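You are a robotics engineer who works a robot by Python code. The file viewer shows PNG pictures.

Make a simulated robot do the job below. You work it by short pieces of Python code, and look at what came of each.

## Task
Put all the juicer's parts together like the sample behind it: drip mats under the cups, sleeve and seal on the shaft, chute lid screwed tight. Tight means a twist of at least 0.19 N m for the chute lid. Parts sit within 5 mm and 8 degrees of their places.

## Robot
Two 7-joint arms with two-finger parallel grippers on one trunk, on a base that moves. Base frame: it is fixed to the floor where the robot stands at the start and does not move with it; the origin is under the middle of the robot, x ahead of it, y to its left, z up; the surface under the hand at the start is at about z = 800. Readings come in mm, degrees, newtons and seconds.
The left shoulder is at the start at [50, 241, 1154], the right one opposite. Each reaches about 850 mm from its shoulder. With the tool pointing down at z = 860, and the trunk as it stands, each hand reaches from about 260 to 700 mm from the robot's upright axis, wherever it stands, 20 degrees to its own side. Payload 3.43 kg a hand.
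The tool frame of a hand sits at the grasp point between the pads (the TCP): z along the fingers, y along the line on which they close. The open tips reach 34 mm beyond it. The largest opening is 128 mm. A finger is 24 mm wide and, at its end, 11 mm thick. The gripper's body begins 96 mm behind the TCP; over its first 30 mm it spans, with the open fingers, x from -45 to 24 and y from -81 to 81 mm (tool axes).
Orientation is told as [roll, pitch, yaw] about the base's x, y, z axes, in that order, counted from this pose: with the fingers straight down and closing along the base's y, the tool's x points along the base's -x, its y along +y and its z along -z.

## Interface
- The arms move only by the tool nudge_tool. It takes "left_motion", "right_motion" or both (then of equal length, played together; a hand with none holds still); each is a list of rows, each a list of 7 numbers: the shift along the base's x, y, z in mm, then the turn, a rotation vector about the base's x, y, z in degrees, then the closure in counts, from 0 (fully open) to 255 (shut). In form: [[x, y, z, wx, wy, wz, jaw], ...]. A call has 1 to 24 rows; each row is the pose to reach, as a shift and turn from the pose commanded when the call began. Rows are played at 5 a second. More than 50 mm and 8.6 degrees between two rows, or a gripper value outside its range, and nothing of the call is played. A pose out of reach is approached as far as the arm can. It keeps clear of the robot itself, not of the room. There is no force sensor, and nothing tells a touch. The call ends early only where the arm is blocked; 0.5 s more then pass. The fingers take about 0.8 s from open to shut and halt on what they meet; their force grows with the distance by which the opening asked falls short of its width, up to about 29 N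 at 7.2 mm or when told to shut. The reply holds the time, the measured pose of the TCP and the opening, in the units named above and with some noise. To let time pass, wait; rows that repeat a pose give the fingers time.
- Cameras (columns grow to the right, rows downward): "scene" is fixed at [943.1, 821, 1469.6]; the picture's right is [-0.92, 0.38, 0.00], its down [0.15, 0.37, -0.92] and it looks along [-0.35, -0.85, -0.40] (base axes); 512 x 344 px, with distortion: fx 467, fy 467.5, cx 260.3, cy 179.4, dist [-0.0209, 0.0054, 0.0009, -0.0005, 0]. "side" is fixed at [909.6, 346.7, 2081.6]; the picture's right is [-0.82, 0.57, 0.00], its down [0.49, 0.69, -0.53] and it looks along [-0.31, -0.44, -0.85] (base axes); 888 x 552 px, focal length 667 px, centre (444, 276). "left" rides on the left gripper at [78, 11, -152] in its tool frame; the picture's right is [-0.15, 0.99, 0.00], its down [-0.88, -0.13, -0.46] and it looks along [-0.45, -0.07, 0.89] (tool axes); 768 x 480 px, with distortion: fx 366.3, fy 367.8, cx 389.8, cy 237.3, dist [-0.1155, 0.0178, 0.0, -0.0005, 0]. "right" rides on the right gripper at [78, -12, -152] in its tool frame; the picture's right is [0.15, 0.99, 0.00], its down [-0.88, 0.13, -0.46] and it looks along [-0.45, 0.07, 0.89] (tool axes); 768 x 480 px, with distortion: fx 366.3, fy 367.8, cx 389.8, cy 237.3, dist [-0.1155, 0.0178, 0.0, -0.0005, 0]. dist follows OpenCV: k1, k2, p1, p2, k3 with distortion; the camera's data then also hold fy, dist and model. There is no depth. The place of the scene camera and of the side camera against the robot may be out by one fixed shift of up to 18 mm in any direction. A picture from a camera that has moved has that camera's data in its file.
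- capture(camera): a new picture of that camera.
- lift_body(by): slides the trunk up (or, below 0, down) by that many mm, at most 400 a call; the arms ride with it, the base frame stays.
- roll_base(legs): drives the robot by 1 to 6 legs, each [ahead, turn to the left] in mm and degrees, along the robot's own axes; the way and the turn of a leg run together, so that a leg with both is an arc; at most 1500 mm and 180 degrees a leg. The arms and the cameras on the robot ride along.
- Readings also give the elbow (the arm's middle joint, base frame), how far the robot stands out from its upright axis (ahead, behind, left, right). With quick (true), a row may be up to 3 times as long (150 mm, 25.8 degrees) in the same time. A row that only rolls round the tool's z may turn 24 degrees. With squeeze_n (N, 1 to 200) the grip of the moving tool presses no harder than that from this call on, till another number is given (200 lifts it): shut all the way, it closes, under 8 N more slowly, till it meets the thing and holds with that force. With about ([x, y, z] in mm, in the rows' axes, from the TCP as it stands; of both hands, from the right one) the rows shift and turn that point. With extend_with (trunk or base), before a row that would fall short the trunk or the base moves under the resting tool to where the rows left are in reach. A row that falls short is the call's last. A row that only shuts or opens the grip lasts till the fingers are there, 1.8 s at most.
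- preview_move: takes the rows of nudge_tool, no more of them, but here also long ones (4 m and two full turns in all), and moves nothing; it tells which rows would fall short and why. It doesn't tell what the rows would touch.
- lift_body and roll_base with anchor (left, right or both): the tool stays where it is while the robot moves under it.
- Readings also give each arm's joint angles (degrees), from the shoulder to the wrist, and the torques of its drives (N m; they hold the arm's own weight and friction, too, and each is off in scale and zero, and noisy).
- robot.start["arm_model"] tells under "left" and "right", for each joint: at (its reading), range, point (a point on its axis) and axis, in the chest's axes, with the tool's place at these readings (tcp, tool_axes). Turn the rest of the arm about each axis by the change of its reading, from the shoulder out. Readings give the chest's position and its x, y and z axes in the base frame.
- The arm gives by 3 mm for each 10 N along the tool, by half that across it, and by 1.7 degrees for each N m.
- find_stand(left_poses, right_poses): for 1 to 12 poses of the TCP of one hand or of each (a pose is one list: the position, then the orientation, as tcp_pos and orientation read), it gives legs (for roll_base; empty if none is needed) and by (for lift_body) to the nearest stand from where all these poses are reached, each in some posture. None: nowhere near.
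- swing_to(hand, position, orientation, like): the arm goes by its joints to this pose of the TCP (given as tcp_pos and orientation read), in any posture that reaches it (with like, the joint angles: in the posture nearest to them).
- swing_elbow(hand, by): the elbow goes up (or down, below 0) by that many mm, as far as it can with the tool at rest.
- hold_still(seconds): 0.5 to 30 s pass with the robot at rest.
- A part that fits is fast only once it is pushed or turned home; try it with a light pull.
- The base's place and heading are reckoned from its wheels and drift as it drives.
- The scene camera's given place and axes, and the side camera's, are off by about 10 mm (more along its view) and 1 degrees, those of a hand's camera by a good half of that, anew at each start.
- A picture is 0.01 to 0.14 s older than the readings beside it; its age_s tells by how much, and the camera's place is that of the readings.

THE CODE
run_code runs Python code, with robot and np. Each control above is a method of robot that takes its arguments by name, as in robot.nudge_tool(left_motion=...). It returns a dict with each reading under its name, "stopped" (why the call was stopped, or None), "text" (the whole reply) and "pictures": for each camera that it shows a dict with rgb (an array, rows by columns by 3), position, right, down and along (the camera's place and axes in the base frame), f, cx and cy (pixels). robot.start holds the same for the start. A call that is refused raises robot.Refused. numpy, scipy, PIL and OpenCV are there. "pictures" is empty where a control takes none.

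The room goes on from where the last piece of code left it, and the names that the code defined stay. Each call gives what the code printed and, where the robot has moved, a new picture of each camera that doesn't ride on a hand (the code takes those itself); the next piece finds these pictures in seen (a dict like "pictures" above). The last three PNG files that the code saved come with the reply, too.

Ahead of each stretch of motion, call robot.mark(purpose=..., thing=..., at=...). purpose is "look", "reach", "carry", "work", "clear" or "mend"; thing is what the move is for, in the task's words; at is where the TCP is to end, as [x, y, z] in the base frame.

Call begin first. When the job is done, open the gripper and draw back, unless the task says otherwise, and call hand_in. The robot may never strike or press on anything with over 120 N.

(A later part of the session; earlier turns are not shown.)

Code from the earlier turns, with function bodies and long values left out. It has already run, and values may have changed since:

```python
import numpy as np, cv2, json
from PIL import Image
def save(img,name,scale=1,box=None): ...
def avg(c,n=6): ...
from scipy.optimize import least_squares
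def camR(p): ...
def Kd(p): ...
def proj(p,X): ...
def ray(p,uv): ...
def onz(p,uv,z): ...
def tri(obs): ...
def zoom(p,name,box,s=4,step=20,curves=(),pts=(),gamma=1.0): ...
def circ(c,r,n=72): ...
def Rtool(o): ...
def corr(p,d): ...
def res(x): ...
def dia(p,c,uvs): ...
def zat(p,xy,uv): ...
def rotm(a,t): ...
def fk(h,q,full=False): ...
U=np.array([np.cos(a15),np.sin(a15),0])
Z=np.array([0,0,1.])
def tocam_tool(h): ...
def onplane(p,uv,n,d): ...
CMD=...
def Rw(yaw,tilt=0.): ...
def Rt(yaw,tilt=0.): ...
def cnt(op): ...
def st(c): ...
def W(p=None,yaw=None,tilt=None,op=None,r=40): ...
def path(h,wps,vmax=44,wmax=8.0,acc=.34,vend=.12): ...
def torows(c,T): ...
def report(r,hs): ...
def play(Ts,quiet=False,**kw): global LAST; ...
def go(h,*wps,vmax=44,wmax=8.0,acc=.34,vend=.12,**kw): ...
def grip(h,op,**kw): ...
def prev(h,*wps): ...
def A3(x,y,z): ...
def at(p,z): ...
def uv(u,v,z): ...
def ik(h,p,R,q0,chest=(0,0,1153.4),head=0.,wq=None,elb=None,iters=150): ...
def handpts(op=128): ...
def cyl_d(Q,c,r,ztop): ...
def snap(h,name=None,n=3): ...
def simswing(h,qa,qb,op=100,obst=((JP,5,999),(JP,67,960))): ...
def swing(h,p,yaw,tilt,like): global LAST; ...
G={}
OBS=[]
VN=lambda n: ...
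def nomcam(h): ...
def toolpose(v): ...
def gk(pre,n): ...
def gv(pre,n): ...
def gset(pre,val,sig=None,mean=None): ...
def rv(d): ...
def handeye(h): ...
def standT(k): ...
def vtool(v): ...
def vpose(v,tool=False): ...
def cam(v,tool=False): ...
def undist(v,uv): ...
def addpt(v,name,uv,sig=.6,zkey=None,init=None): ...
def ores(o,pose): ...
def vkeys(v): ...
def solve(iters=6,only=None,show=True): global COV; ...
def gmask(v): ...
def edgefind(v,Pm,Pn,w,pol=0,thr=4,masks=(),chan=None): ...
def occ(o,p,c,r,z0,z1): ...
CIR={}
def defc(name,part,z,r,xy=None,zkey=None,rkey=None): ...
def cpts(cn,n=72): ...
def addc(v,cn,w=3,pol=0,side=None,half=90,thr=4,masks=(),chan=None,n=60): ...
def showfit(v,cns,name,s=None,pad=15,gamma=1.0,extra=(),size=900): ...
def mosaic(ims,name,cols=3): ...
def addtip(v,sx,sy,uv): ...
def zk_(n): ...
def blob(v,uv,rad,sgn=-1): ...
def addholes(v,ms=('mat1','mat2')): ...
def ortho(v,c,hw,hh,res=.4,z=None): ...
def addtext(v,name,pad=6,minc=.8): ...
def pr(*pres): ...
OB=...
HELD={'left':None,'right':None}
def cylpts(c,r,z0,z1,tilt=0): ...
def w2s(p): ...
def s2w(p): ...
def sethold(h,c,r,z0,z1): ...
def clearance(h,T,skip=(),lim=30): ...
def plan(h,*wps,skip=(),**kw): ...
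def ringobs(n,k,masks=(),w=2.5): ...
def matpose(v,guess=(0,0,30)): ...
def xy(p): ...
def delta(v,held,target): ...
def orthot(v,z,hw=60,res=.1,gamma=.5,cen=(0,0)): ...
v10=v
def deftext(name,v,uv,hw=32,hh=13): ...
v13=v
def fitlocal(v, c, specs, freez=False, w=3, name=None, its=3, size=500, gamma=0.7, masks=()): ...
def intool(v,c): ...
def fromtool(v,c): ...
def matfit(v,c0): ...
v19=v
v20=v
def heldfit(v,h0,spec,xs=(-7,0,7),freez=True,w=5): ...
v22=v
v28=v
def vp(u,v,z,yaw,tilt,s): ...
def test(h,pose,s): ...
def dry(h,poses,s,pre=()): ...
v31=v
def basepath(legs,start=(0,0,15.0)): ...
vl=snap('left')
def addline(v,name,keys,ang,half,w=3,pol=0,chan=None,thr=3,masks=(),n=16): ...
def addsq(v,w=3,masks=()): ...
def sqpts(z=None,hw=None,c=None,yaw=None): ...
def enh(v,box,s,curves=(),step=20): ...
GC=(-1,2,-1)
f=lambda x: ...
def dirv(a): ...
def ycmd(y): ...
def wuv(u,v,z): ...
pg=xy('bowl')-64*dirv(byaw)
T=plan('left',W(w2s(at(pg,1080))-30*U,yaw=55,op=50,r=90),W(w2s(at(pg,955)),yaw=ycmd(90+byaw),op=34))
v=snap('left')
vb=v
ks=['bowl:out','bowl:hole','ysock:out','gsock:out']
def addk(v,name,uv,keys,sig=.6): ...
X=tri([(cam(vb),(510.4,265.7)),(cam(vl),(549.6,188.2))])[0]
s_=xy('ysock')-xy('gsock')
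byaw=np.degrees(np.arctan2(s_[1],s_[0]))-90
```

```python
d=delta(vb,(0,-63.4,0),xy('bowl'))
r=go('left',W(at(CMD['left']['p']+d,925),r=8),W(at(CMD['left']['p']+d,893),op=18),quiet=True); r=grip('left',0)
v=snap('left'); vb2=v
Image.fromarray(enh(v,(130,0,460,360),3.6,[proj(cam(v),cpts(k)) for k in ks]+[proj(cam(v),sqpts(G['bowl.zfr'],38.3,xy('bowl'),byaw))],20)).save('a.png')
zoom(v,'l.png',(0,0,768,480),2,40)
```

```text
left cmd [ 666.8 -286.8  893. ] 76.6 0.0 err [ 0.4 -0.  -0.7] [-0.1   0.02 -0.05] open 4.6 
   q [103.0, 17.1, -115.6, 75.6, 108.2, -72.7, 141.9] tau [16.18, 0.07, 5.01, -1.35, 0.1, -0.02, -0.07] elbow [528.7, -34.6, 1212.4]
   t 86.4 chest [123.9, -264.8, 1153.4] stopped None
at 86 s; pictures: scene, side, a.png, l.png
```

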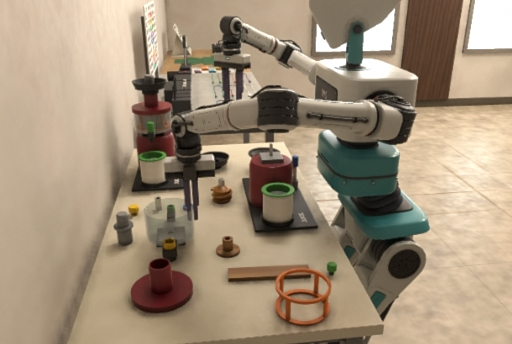

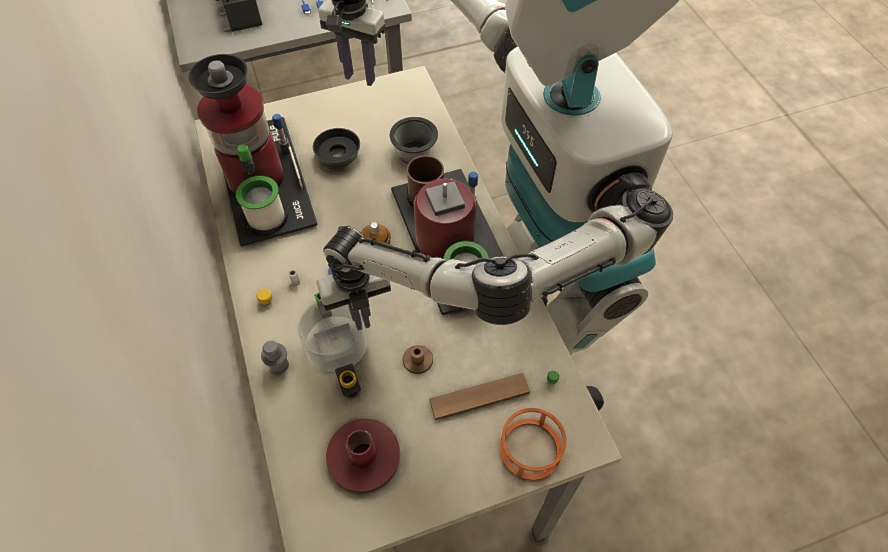

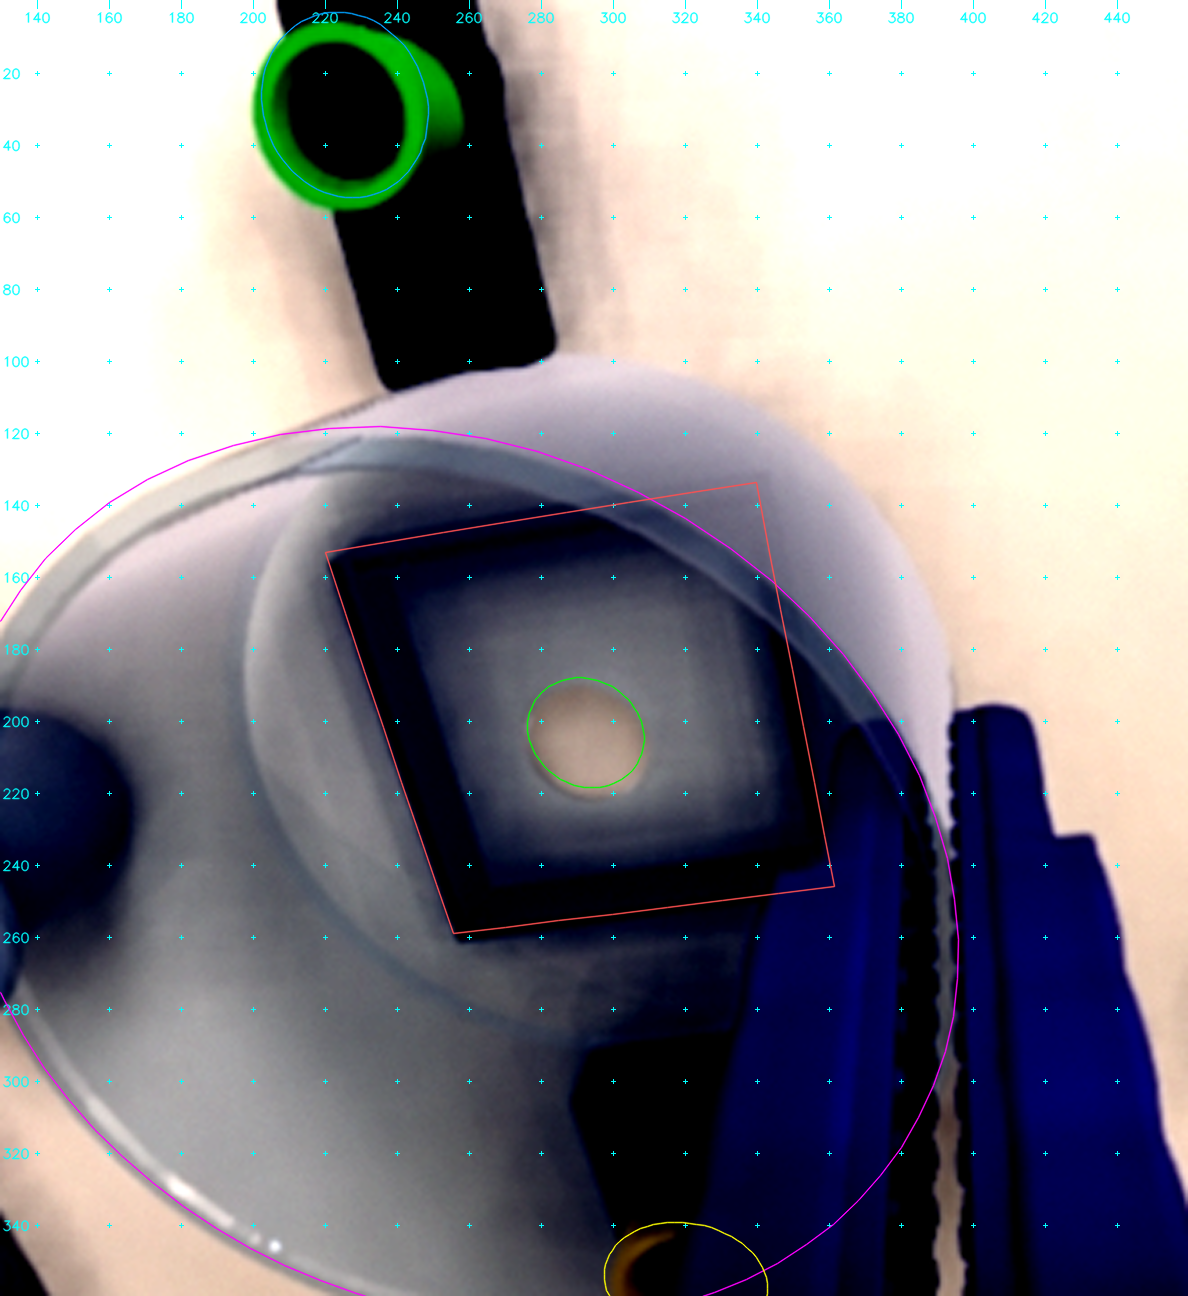

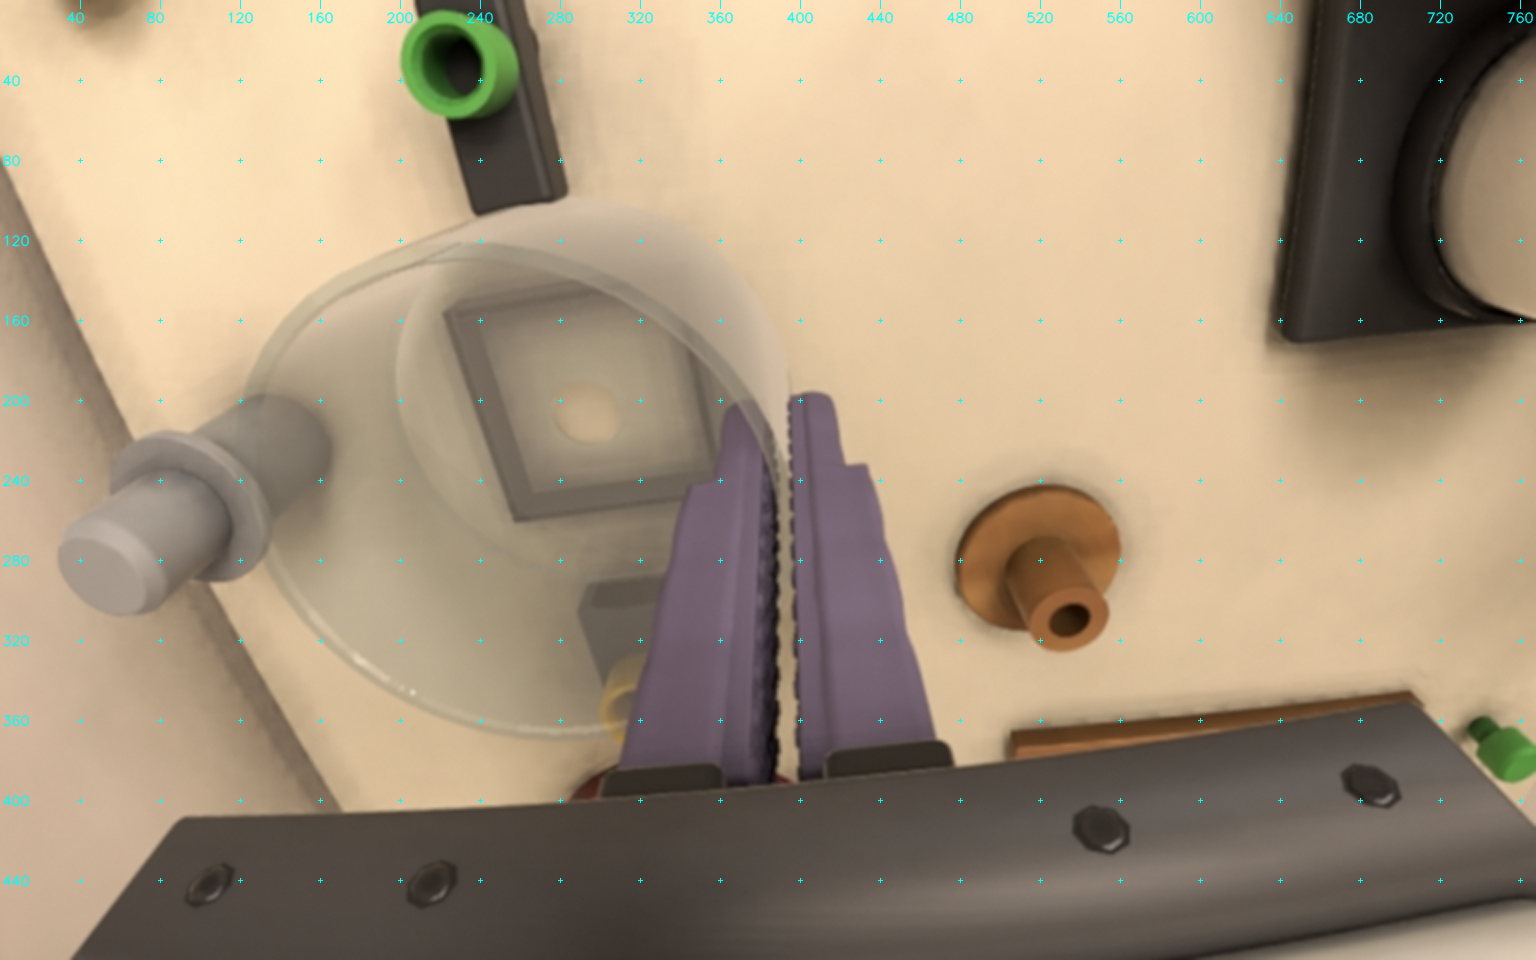

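```python
addpt(vb2,'Pstand',(534.7,309.7),.6); solve(show=False)
Q=np.vstack([cylpts(xy('bowl'),66,800,894),cylpts(xy('ysock'),24,803,852),cylpts(xy('gsock'),18,803,852)])
HELD['left']=(np.array([w2s(q) for q in Q])-CMD['left']['p'])@Rt(CMD['left']['yaw'])
for k in('bowl','ysock','gsock'): del OB[k]
y1=ycmd(G['J.yaw']-90); pp=w2s(xy('J')+63.4*dirv(G['J.yaw']))
p0=CMD['left']['p']
T=plan('left',W(at(p0,1000),r=30),W(at(.6*p0+.4*pp,1105),yaw=10,r=60),W(at(pp,1122),yaw=y1,r=0))
robot.mark(purpose='carry',thing='bowl',at=list(map(float,at(pp,1043))))
```

```text
28 rows: left hand would fall short: row 23, 24 (row 23: joint 5, 7 at its end (1 is at the shoulder); short by 4.0 mm and 154.0 degrees; another posture of the arm reaches the last pose; with extend_with the robot looks for a place from which the rows are in reach) | near: {'pusher': (30, 2.0), 'shaft': (18, 20.2)}
at 86 s; pictures: scene, side
```

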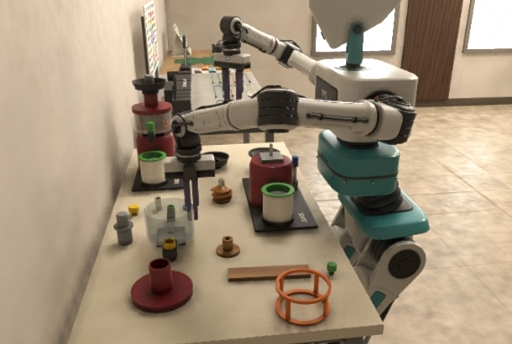

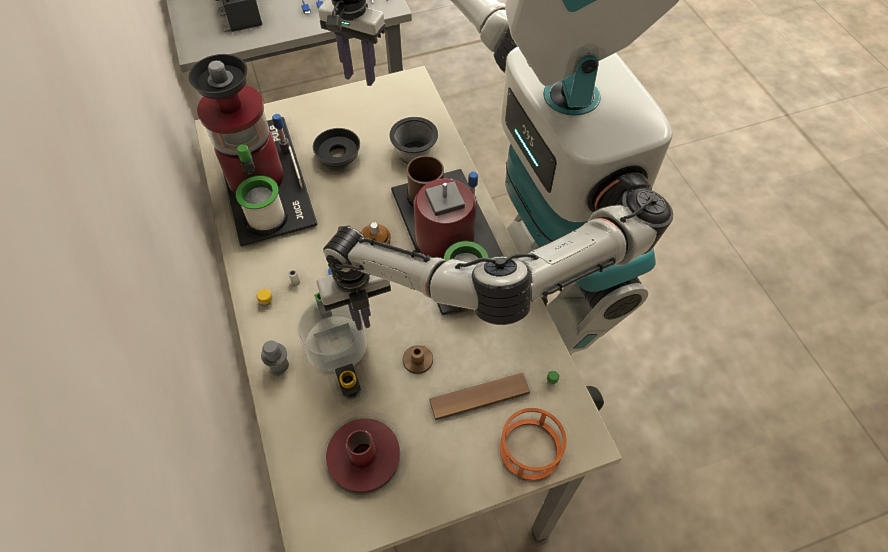

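```python
def torows(c,T):
    R0=Rw(c[3],c[4]); out=[]; prev_=np.zeros(3)
    for q in T:
        w=np.degrees((Rw(q[3],q[4])*R0.inv()).as_rotvec()); a=np.linalg.norm(w)
        if a>1e-6: w=min((w*(a+360*k)/a for k in(-1,0,1)),key=lambda x:np.linalg.norm(x-prev_))
        prev_=w; out.append(list(map(float,np.r_[q[:3]-c[:3],w,cnt(q[5])])))
    return out
T=plan('left',W(at(p0,1000),r=30),W(at(.6*p0+.4*pp,1105),yaw=10,r=60),W(at(pp,1122),yaw=y1,r=0))
print(np.round(T[:8]))
r=play({'left':T[:4]}); v=snap('left'); vb3=v
mosaic([enh(a,(130,0,420,380),2.6,[],20) for a in(vb2,vb3)],'a.png')
```

```text
28 rows: every row is in reach | near: {'pusher': (30, 2.0), 'shaft': (18, 20.2)}
[[ 667. -287.  908.   77.    0.    0.]
 [ 667. -287.  937.   77.    0.    0.]
 [ 666. -287.  979.   76.    0.    0.]
 [ 657. -293. 1010.   69.    0.    0.]
 [ 647. -299. 1024.   61.    0.    0.]
 [ 636. -305. 1036.   54.    0.    0.]
 [ 626. -311. 1048.   46.    0.    0.]
 [ 616. -317. 1061.   38.    0.    0.]]
left cmd [ 657.  -292.6 1009.6] 69.2 0.0 err [0.8 1.3 0.1] [ 0.09 -0.04 -0.22] open 4.6 
   q [112.9, 17.3, -109.1, 74.6, 114.3, -85.1, 134.1] tau [17.17, 0.29, 5.87, -2.32, 0.08, 0.06, -0.1] elbow [513.9, -30.4, 1261.0]
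   t 87.7 chest [125.4, -264.6, 1152.1] stopped None
at 88 s; pictures: scene, side, a.png
```

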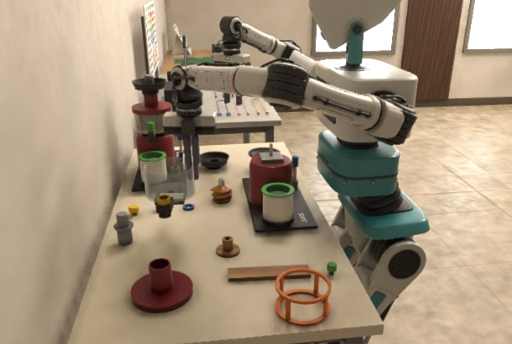

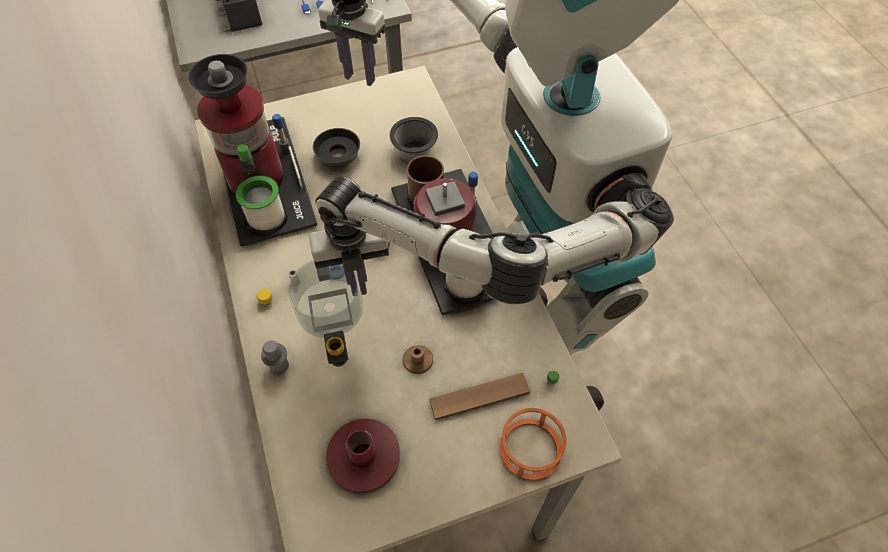

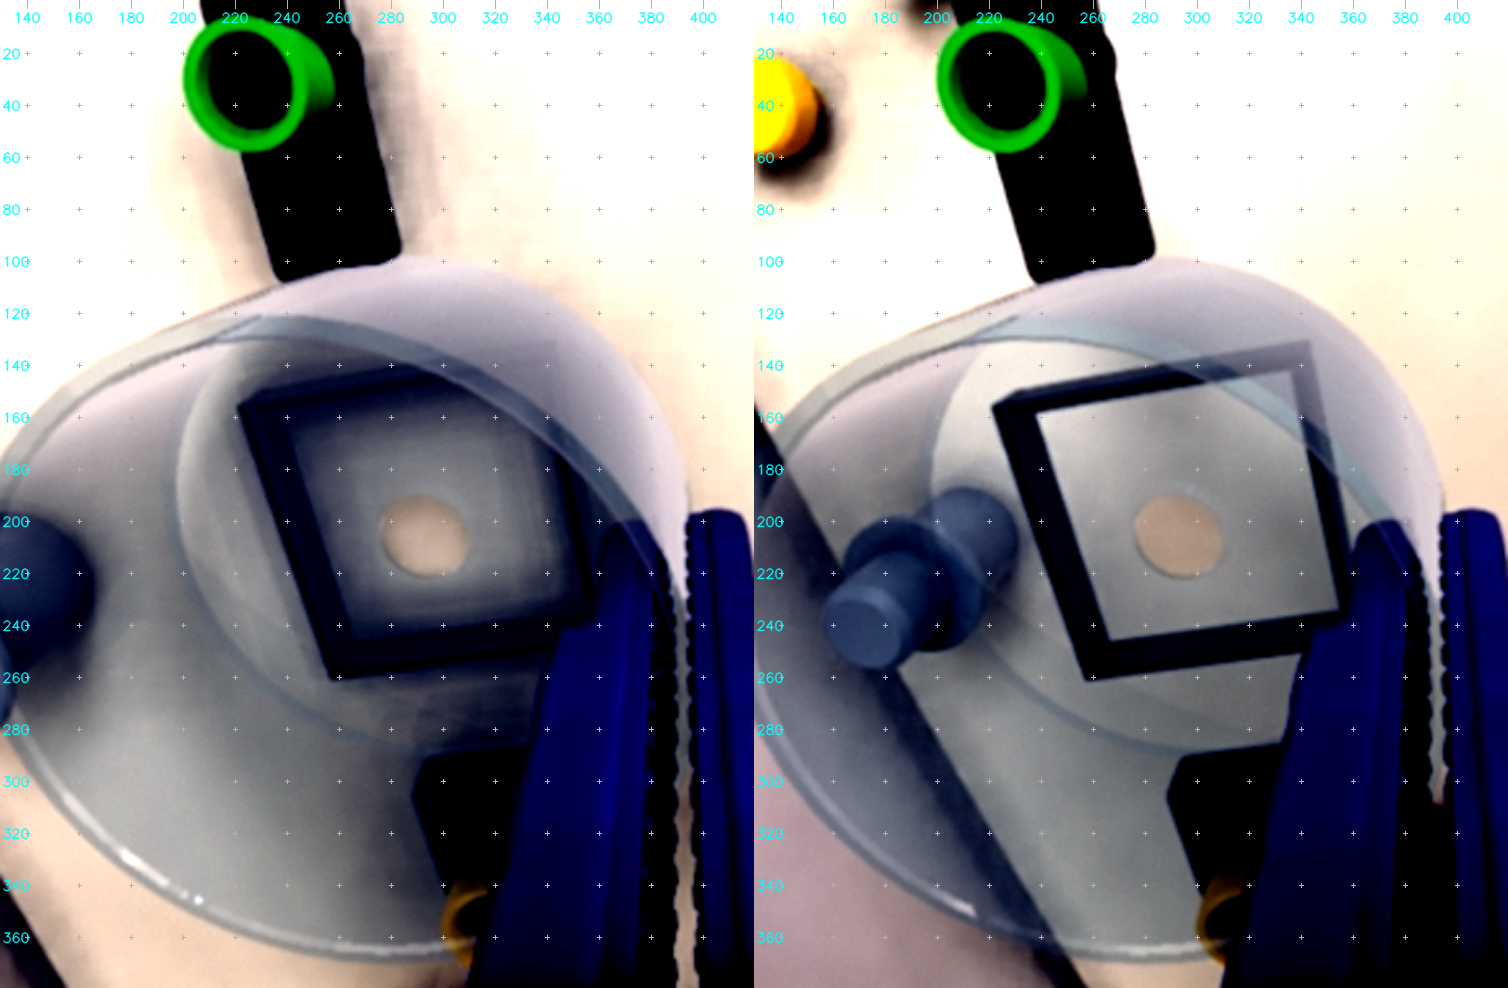

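```python
def framefit(v,c0,yaw0,hin=35.3,hout=38.3,free=False,w=3):
    x=np.r_[c0[:2],yaw0,hin,hout]; zt=c0[2]; t,Rc=vpose(v)
    for it in range(3):
        E=[]
        for ang in(0,90,180,270):
            N=dirv(x[2]+ang); near=(t-A3(x[0],x[1],0))@N>x[4]
            for k,z,pol in((3,zt if near else zt-14.5,-1),(4,zt-14.5 if near else zt,1)):
                Pm=A3(x[0],x[1],z)+N*x[k]+np.linspace(-27,27,19)[:,None]*np.cross(Z,N); e=edgefind(v,Pm,np.tile(N,(19,1)),w if it==0 else 1.7,pol,3)
                if len(e): E.append((ang,k,z,undist(v,e[:,:2])@Rc,e))
        def f(y):
            y=np.r_[y,x[len(y):]]; return np.concatenate([((t+d*((z-t[2])/d[:,2])[:,None]-A3(y[0],y[1],z))@dirv(y[2]+ang)-y[k])*e[:,2] for ang,k,z,d,e in E])
        s=least_squares(f,x if free else x[:3],loss='cauchy',f_scale=.5); x[:len(s.x)]=s.x
    print('frame',np.round(x,2),len(s.fun),round(float(np.median(np.abs(s.fun))),2)); framefit.pts=np.vstack([e[4][:,:2] for e in E]); return x
def tyaw(v): R=vtool(v)[1]; return np.degrees(np.arctan2(-R[1,0],-R[0,0]))
c0=fromtool(vb3,(-1.3,-63.2,77.5)); x=framefit(vb3,c0,tyaw(vb3)-90,free=True); FW=x[3:]
hb=intool(vb3,A3(x[0],x[1],c0[2])); dyaw=x[2]-tyaw(vb3); print(np.round(hb,2),dyaw)
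ch_=fitlocal(vb3,fromtool(vb3,(-1.3,-63.2,74.3)),[(0,10.5,0,None,80,(1,0,-1))]); print('hole',np.round(intool(vb3,ch_),2),fitlocal.q)
y1=ycmd(G['J.yaw']-180-dyaw); print(y1); pp=w2s(xy('J'))-Rt(y1)@hb
T=plan('left',W(at(.6*p0+.4*pp,1105),yaw=10,r=60),W(at(pp,1118),yaw=y1,r=0),wmax=8.3)
r=play({'left':T}); v=snap('left'); vb4=v; print(addtext(v,'J'),addtext(v,'JU'),addtext(v,'P'))
zoom(v,'l.png',(0,0,768,480),2,40,curves=[proj(cam(v),sqpts()),proj(cam(v),circ(gv('Pshaft',3),4))])
```

```text
frame [ 724.37 -321.87  -21.13   34.95   38.63] 136 0.06
[ -0.97 -63.4   77.5 ] -89.38514172046253
Traceback (most recent call last):
  File "code65", line 18, in <module>
    ch_=fitlocal(vb3,fromtool(vb3,(-1.3,-63.2,74.3)),[(0,10.5,0,None,80,(1,0,-1))]); print('hole',np.round(intool(vb3,ch_),2),fitlocal.q)
  File "code34", line 20, in fitlocal
    im=zoom(v['rgb'],name,box,min(size/(box[2]-box[0]),size/(box[3]-box[1]),12),0,curves=cs,pts=np.vstack([e[3][:,:2] for e in E]),gamma=gamma)
                                                                                                ~~~~~~~~~^^^^^^^^^^^^^^^^^^^^^^^^^
ValueError: need at least one array to concatenate
at 88 s; pictures: none, as the robot has not moved
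```

```python
y1=ycmd(G['J.yaw']-180-dyaw); print(y1); pp=w2s(xy('J'))-Rt(y1)@hb
T=plan('left',W(at(.6*p0+.4*pp,1105),yaw=10,r=60),W(at(pp,1118),yaw=y1,r=0),wmax=8.3)
r=play({'left':T}); v=snap('left'); vb4=v; print(addtext(v,'J'),addtext(v,'JU'),addtext(v,'P'))
zoom(v,'l.png',(0,0,768,480),2,40,curves=[proj(cam(v),sqpts()),proj(cam(v),circ(gv('Pshaft',3),4))])
```

```text
-105.01959648926608
24 rows: every row is in reach | near: {'shaft': (15, 16.2)}
left cmd [ 446.5 -418.1 1118. ] -105.0 0.0 err [ 1.5 -1.3 -0.7] [ 0.25  0.14 -0.08] open 4.6 
   q [113.8, -2.2, -78.2, 82.8, 113.0, -103.0, -2.5] tau [13.43, 3.24, 5.89, -1.49, 0.26, 0.09, -0.02] elbow [491.5, -132.4, 1282.9]
   t 92.8 chest [125.1, -265.0, 1152.1] stopped None
None ('JU', 'no', 0.31) ('P', 'no', 0.13)
at 93 s; pictures: scene, side, l.png
```

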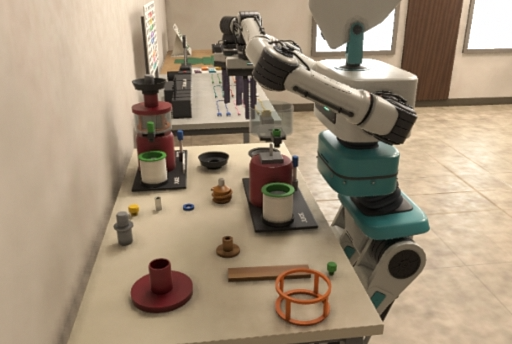

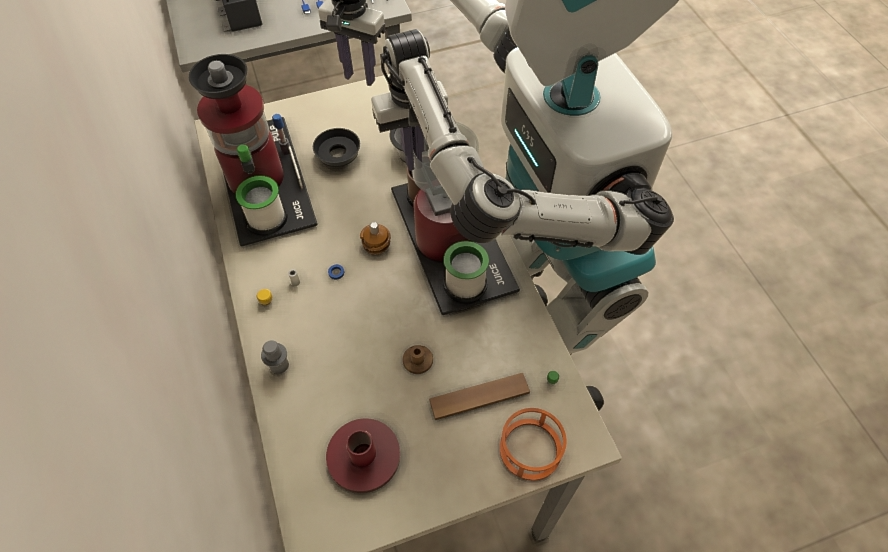

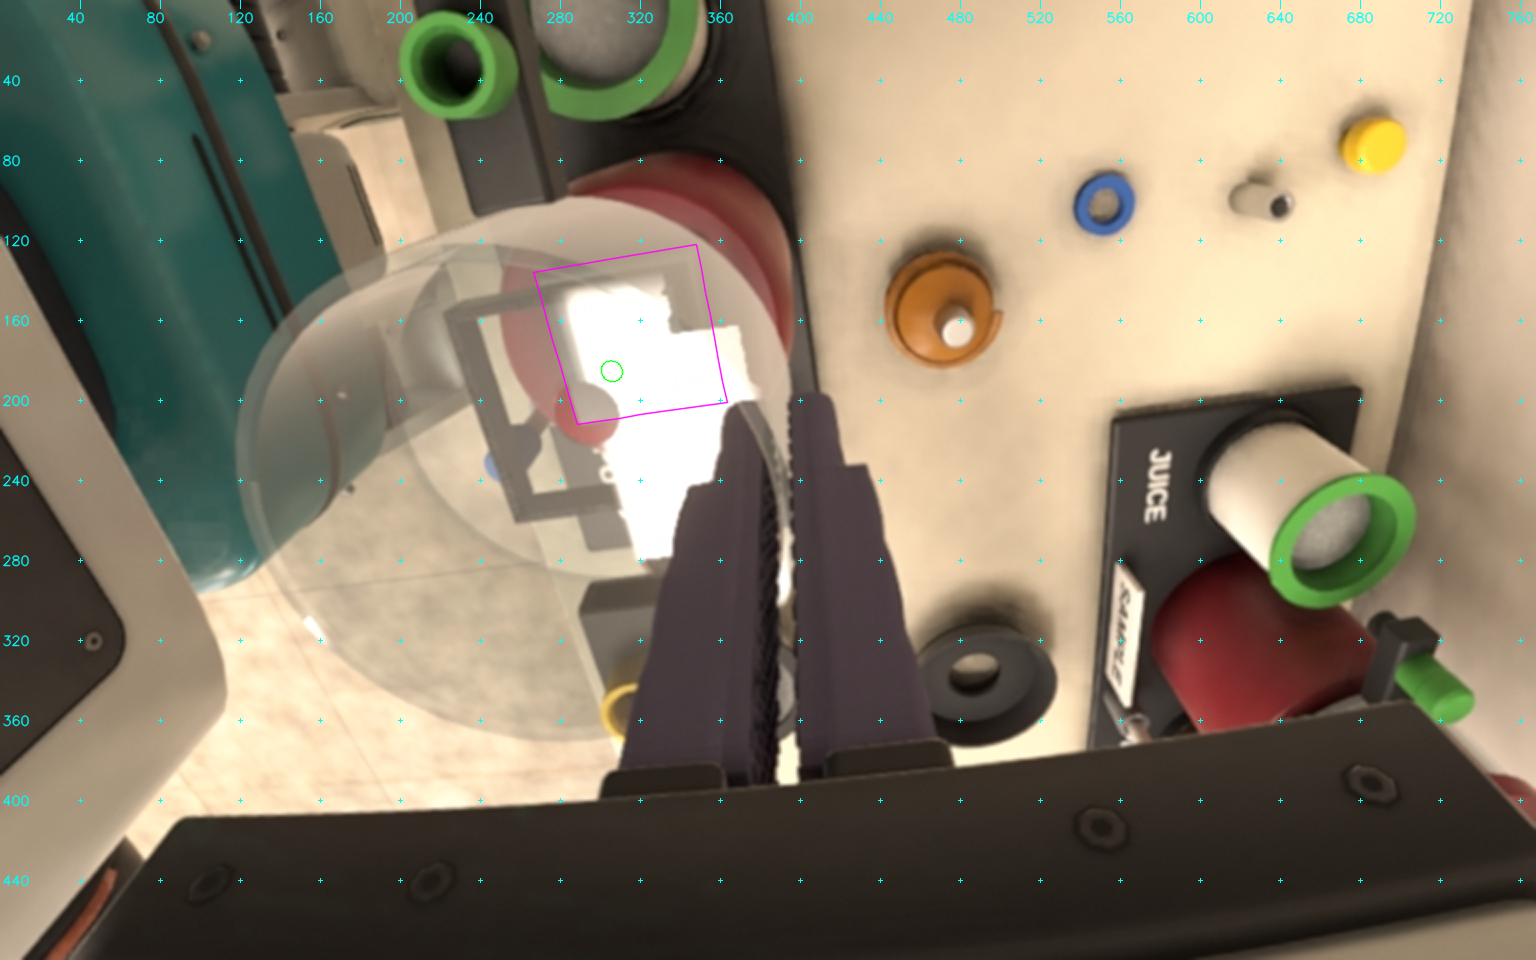

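```python
BC=(-1,-.3,1.3)
defc('out','seal',808.5,18,gv('Pseal',2)); defc('in','seal',None,11,None,'seal.z_out')
defc('out','sv2',910,47.2,xy('RJ'),None,'sieve.r_out'); defc('in','sv2',None,None,None,'sv2.z_out','sieve.r_in')
deftext('SJ',v20,(561,231),30,12)
for a in(v19,v31,vl,vb4,v10): print(a['name'],addtext(a,'SJ',8,.75))
addpt(vb4,'Pauger',(478.5,165.5),.7); addpt(vb4,'Psleeve',(640,102.3),.8); addpt(v31,'Psleeve',(721.5,22),.8); addpt(vl,'Psleeve',(395,302.3),1.)
addk(vb4,'sealc',(552.7,102),CIR['seal:out'][:3],1.5)
solve(show=False)
for it in range(3):
    w=4 if it==0 else 2
    for a in('right4',v19,v22,v31,vl,vb4): addc(a,'seal:out',w,-1,'far',90,chan=BC,n=36); addc(a,'seal:in',w,1,'near',70,chan=BC,n=36)
    for a in(v31,vl,vb,vb4): addc(a,'sv2:out',w,-1,'far' if a is not vl else None,70,chan=GC)
    for a in(v31,vl,vb4): addc(a,'sv2:in',w,1,'far',60)
    solve(show=it==2)
OBS[:]=[o for o in OBS if o['name']!='sealc']; solve(show=False)
pr('seal','sv2','Pauger','Psleeve','J','stand1','dv_'+vb4['name']); print(np.round(gv('dv_'+vb4['name'],6),2))
d=delta(vb4,hb,xy('J')); print('delta',np.round(d,2),'yaw err',G['J.yaw']-180-(tyaw(vb4)+dyaw))
mosaic([showfit(a,k,None,size=380) for a,k in((v19,['seal:out','seal:in']),(v22,['seal:out','seal:in']),(vb4,['seal:out','seal:in']),(vl,['seal:out','seal:in']),(v31,['sv2:out','sv2:in']),(vl,['sv2:out','sv2:in']),(vb4,['sv2:out','sv2:in']),(vb,['sv2:out','sv2:in']))],'a.png',4)
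zoom(vb4,'b.png',(210,60,410,280),6,0,curves=[proj(cam(vb4),sqpts()),proj(cam(vb4),sqpts(fromtool(vb4,hb)[2]-14.5,35,fromtool(vb4,hb),tyaw(vb4)+dyaw))],gamma=2.)
```

```text
right19 ('SJ', 0.97, -0.1, 0.6)
right31 ('SJ', 0.96, 0.6, -0.4)
left32 ('SJ', 0.81, 0.3, 0.9)
left39 ('SJ', 0.88, 1.1, 0.7)
right10 ('SJ', 0.85, -0.2, 0.3)
scene [ 2.5   6.04 -7.89 -0.29 -0.36 -0.29] side [-2.21  3.37  8.01 -0.32  0.23  0.28] left [-1.37 -4.14  7.42 -0.13 -0.28  0.61] right [ -1.09   4.17 -11.19  -0.27   0.01  -0.27] 
bad: [('right0', 'Pgplug', 1.1), ('left0', 'tip', 0.9), ('left0', 'tip', 0.9), ('right0', 'tip', 0.9), ('right4', 'Pauger', 0.8), ('right4', 'Pshaft', 0.8), ('right4', 'Pbrush', 1.1), ('right4', 'tip', 0.8), ('left32', 'Pgplug', 0.8), ('right27', 'PfrNR', 1.1), ('left32', 'gs', 1.5), ('right28', 'Pstand', 1.2), ('left36', 'tip', 1.0)]
seal x=644.7(0.4) y=-473.0(0.4) z_out=807.5(0.7) r_out=18.0(0.2) r_in=10.6(0.2)
sv2 x=425.7(0.8) y=-276.8(0.7) z_out=915.0(3.3)
Pauger 0=527.8(0.6) 1=-487.9(0.4) 2=875.2(1.0)
Psleeve 0=732.3(1.2) 1=-502.8(0.9) 2=840.9(1.7)
J x=391.2(0.3) y=-405.9(0.3) yaw=-15.3(0.2) hw=34.2(0.1)
stand1 0=6.2(0.4) 1=-3.3(0.5) 2=-0.9(0.1)
dv_left39 0=0.1(0.5) 1=0.3(0.5) 2=-0.0(0.5) 3=0.0(0.1) 4=-0.0(0.1) 5=0.0(0.1)
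[ 0.1   0.26 -0.02  0.04 -0.03  0.  ]
delta [   -0.68    -0.5  -1040.47] yaw err 0.02998276136321465
at 93 s; pictures: a.png, b.png
```

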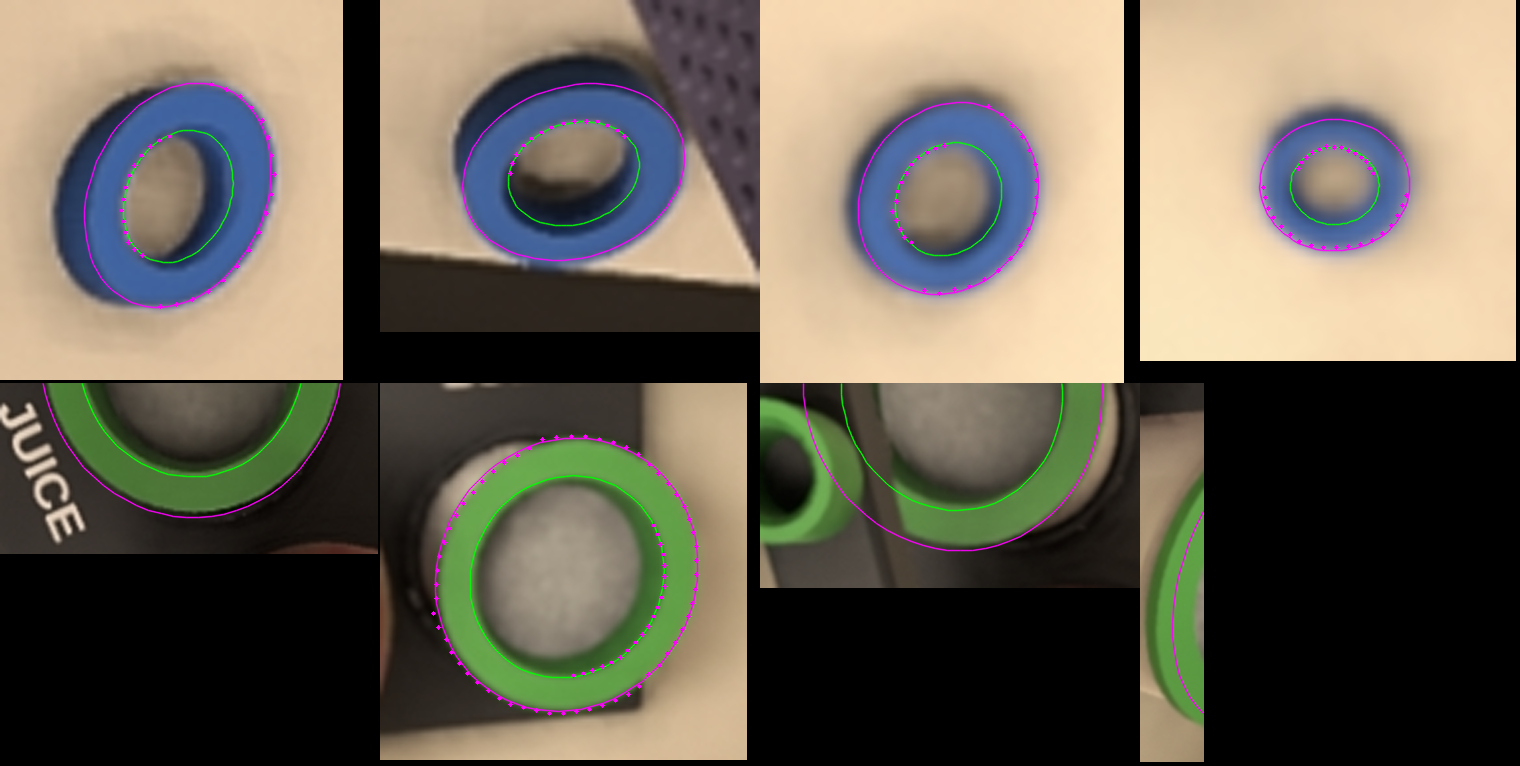

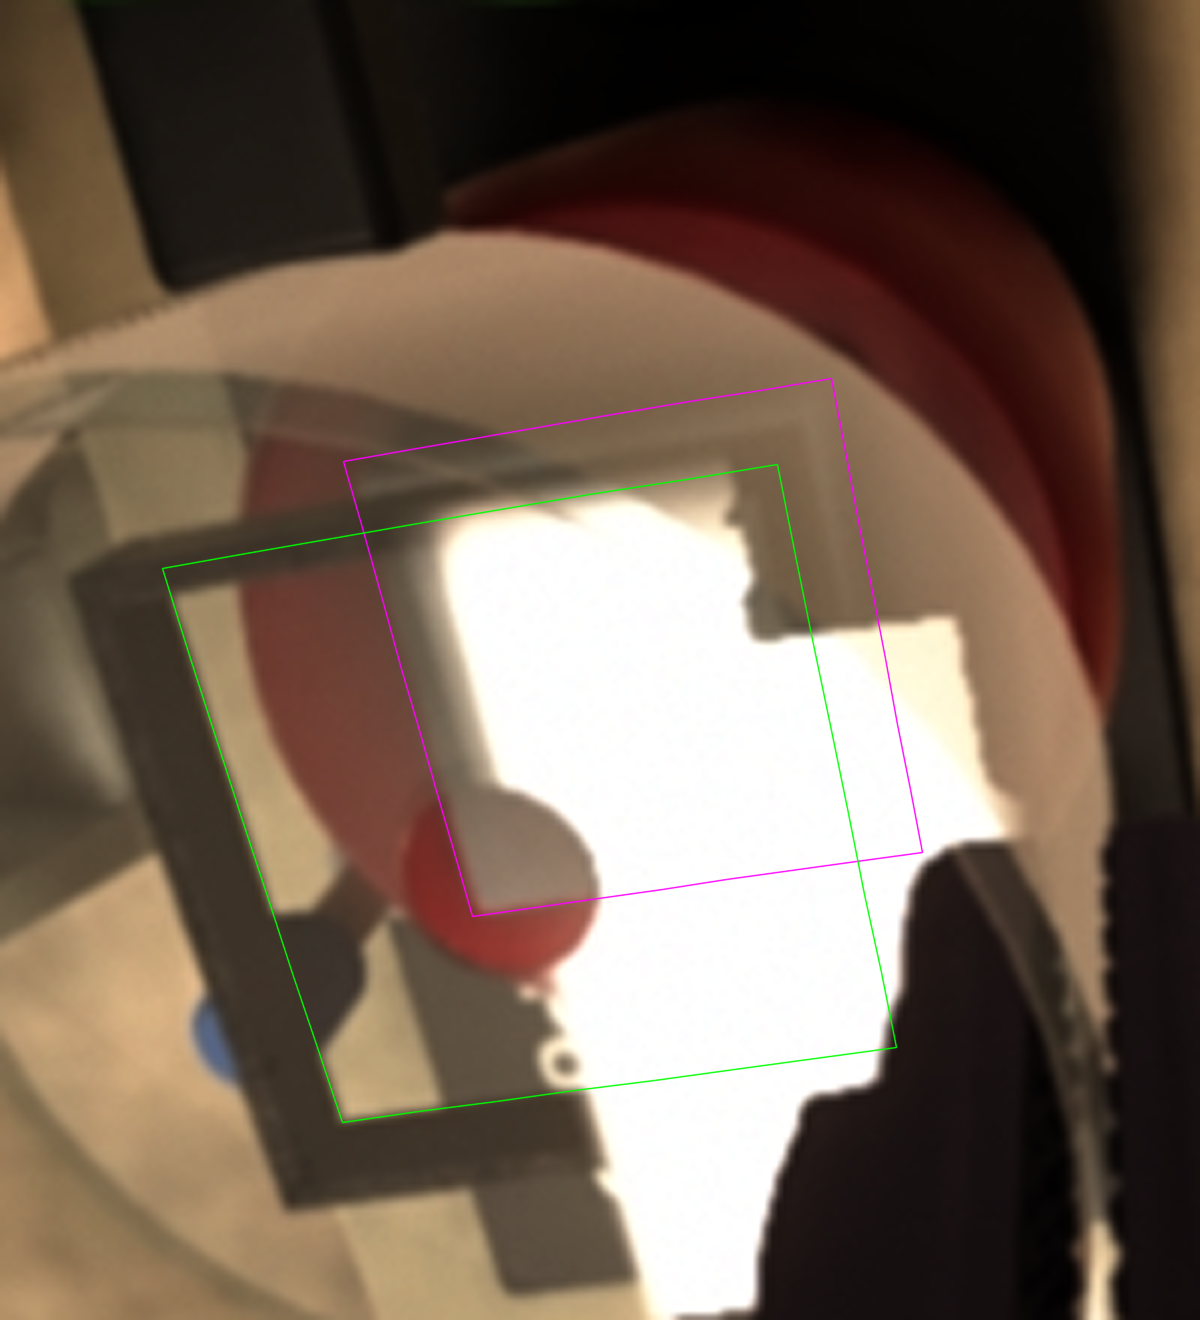

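```python
OBS[:]=[o for o in OBS if o['name'][:3]!='sv2']; solve(show=False)
d=delta(vb4,hb,xy('J')); p=CMD['left']['p']+d
r=go('left',W(at(p,1110),r=4),W(at(p,1060)),vmax=22)
v=snap('left'); vb5=v; print(addtext(v,'SJ',6,.75))
for it in range(2): addc(v,'seal:out',3,-1,'far',90,chan=BC,n=36); addc(v,'seal:in',3,1,'near',70,chan=BC,n=36); solve(show=False)
zoom(v,'l.png',(0,0,768,480),2,40,curves=[proj(cam(v),circ(gv('Pauger',3),8)),proj(cam(v),circ(at(xy('RJ'),910),47.2))])
zoom(v,'b.png',(210,100,410,280),6.5,0,curves=[proj(cam(v),sqpts()),proj(cam(v),sqpts(fromtool(v,hb)[2]-14.5,35,fromtool(v,hb),tyaw(v)+dyaw)),proj(cam(v),circ(gv('Pshaft',3),4))],gamma=1.6)
print('delta',np.round(delta(v,hb,xy('J')),2),'yaw err',G['J.yaw']-180-(tyaw(v)+dyaw))
```

```text
left cmd [ 445.8 -418.6 1060. ] -105.0 0.0 err [ 1.9  0.4 -1. ] [0.15 0.17 0.12] open 4.6 
   q [107.9, -1.0, -82.0, 89.2, 108.1, -97.8, 0.2] tau [13.6, 1.96, 6.56, -1.49, 0.37, 0.01, -0.07] elbow [503.5, -126.6, 1249.0]
   t 94.5 chest [125.2, -264.8, 1152.1] stopped None
('SJ', 0.9, 0.9, 0.0)
delta [  -0.65   -0.38 -981.94] yaw err -0.11130624038889891
at 94 s; pictures: scene, side, l.png, b.png
```

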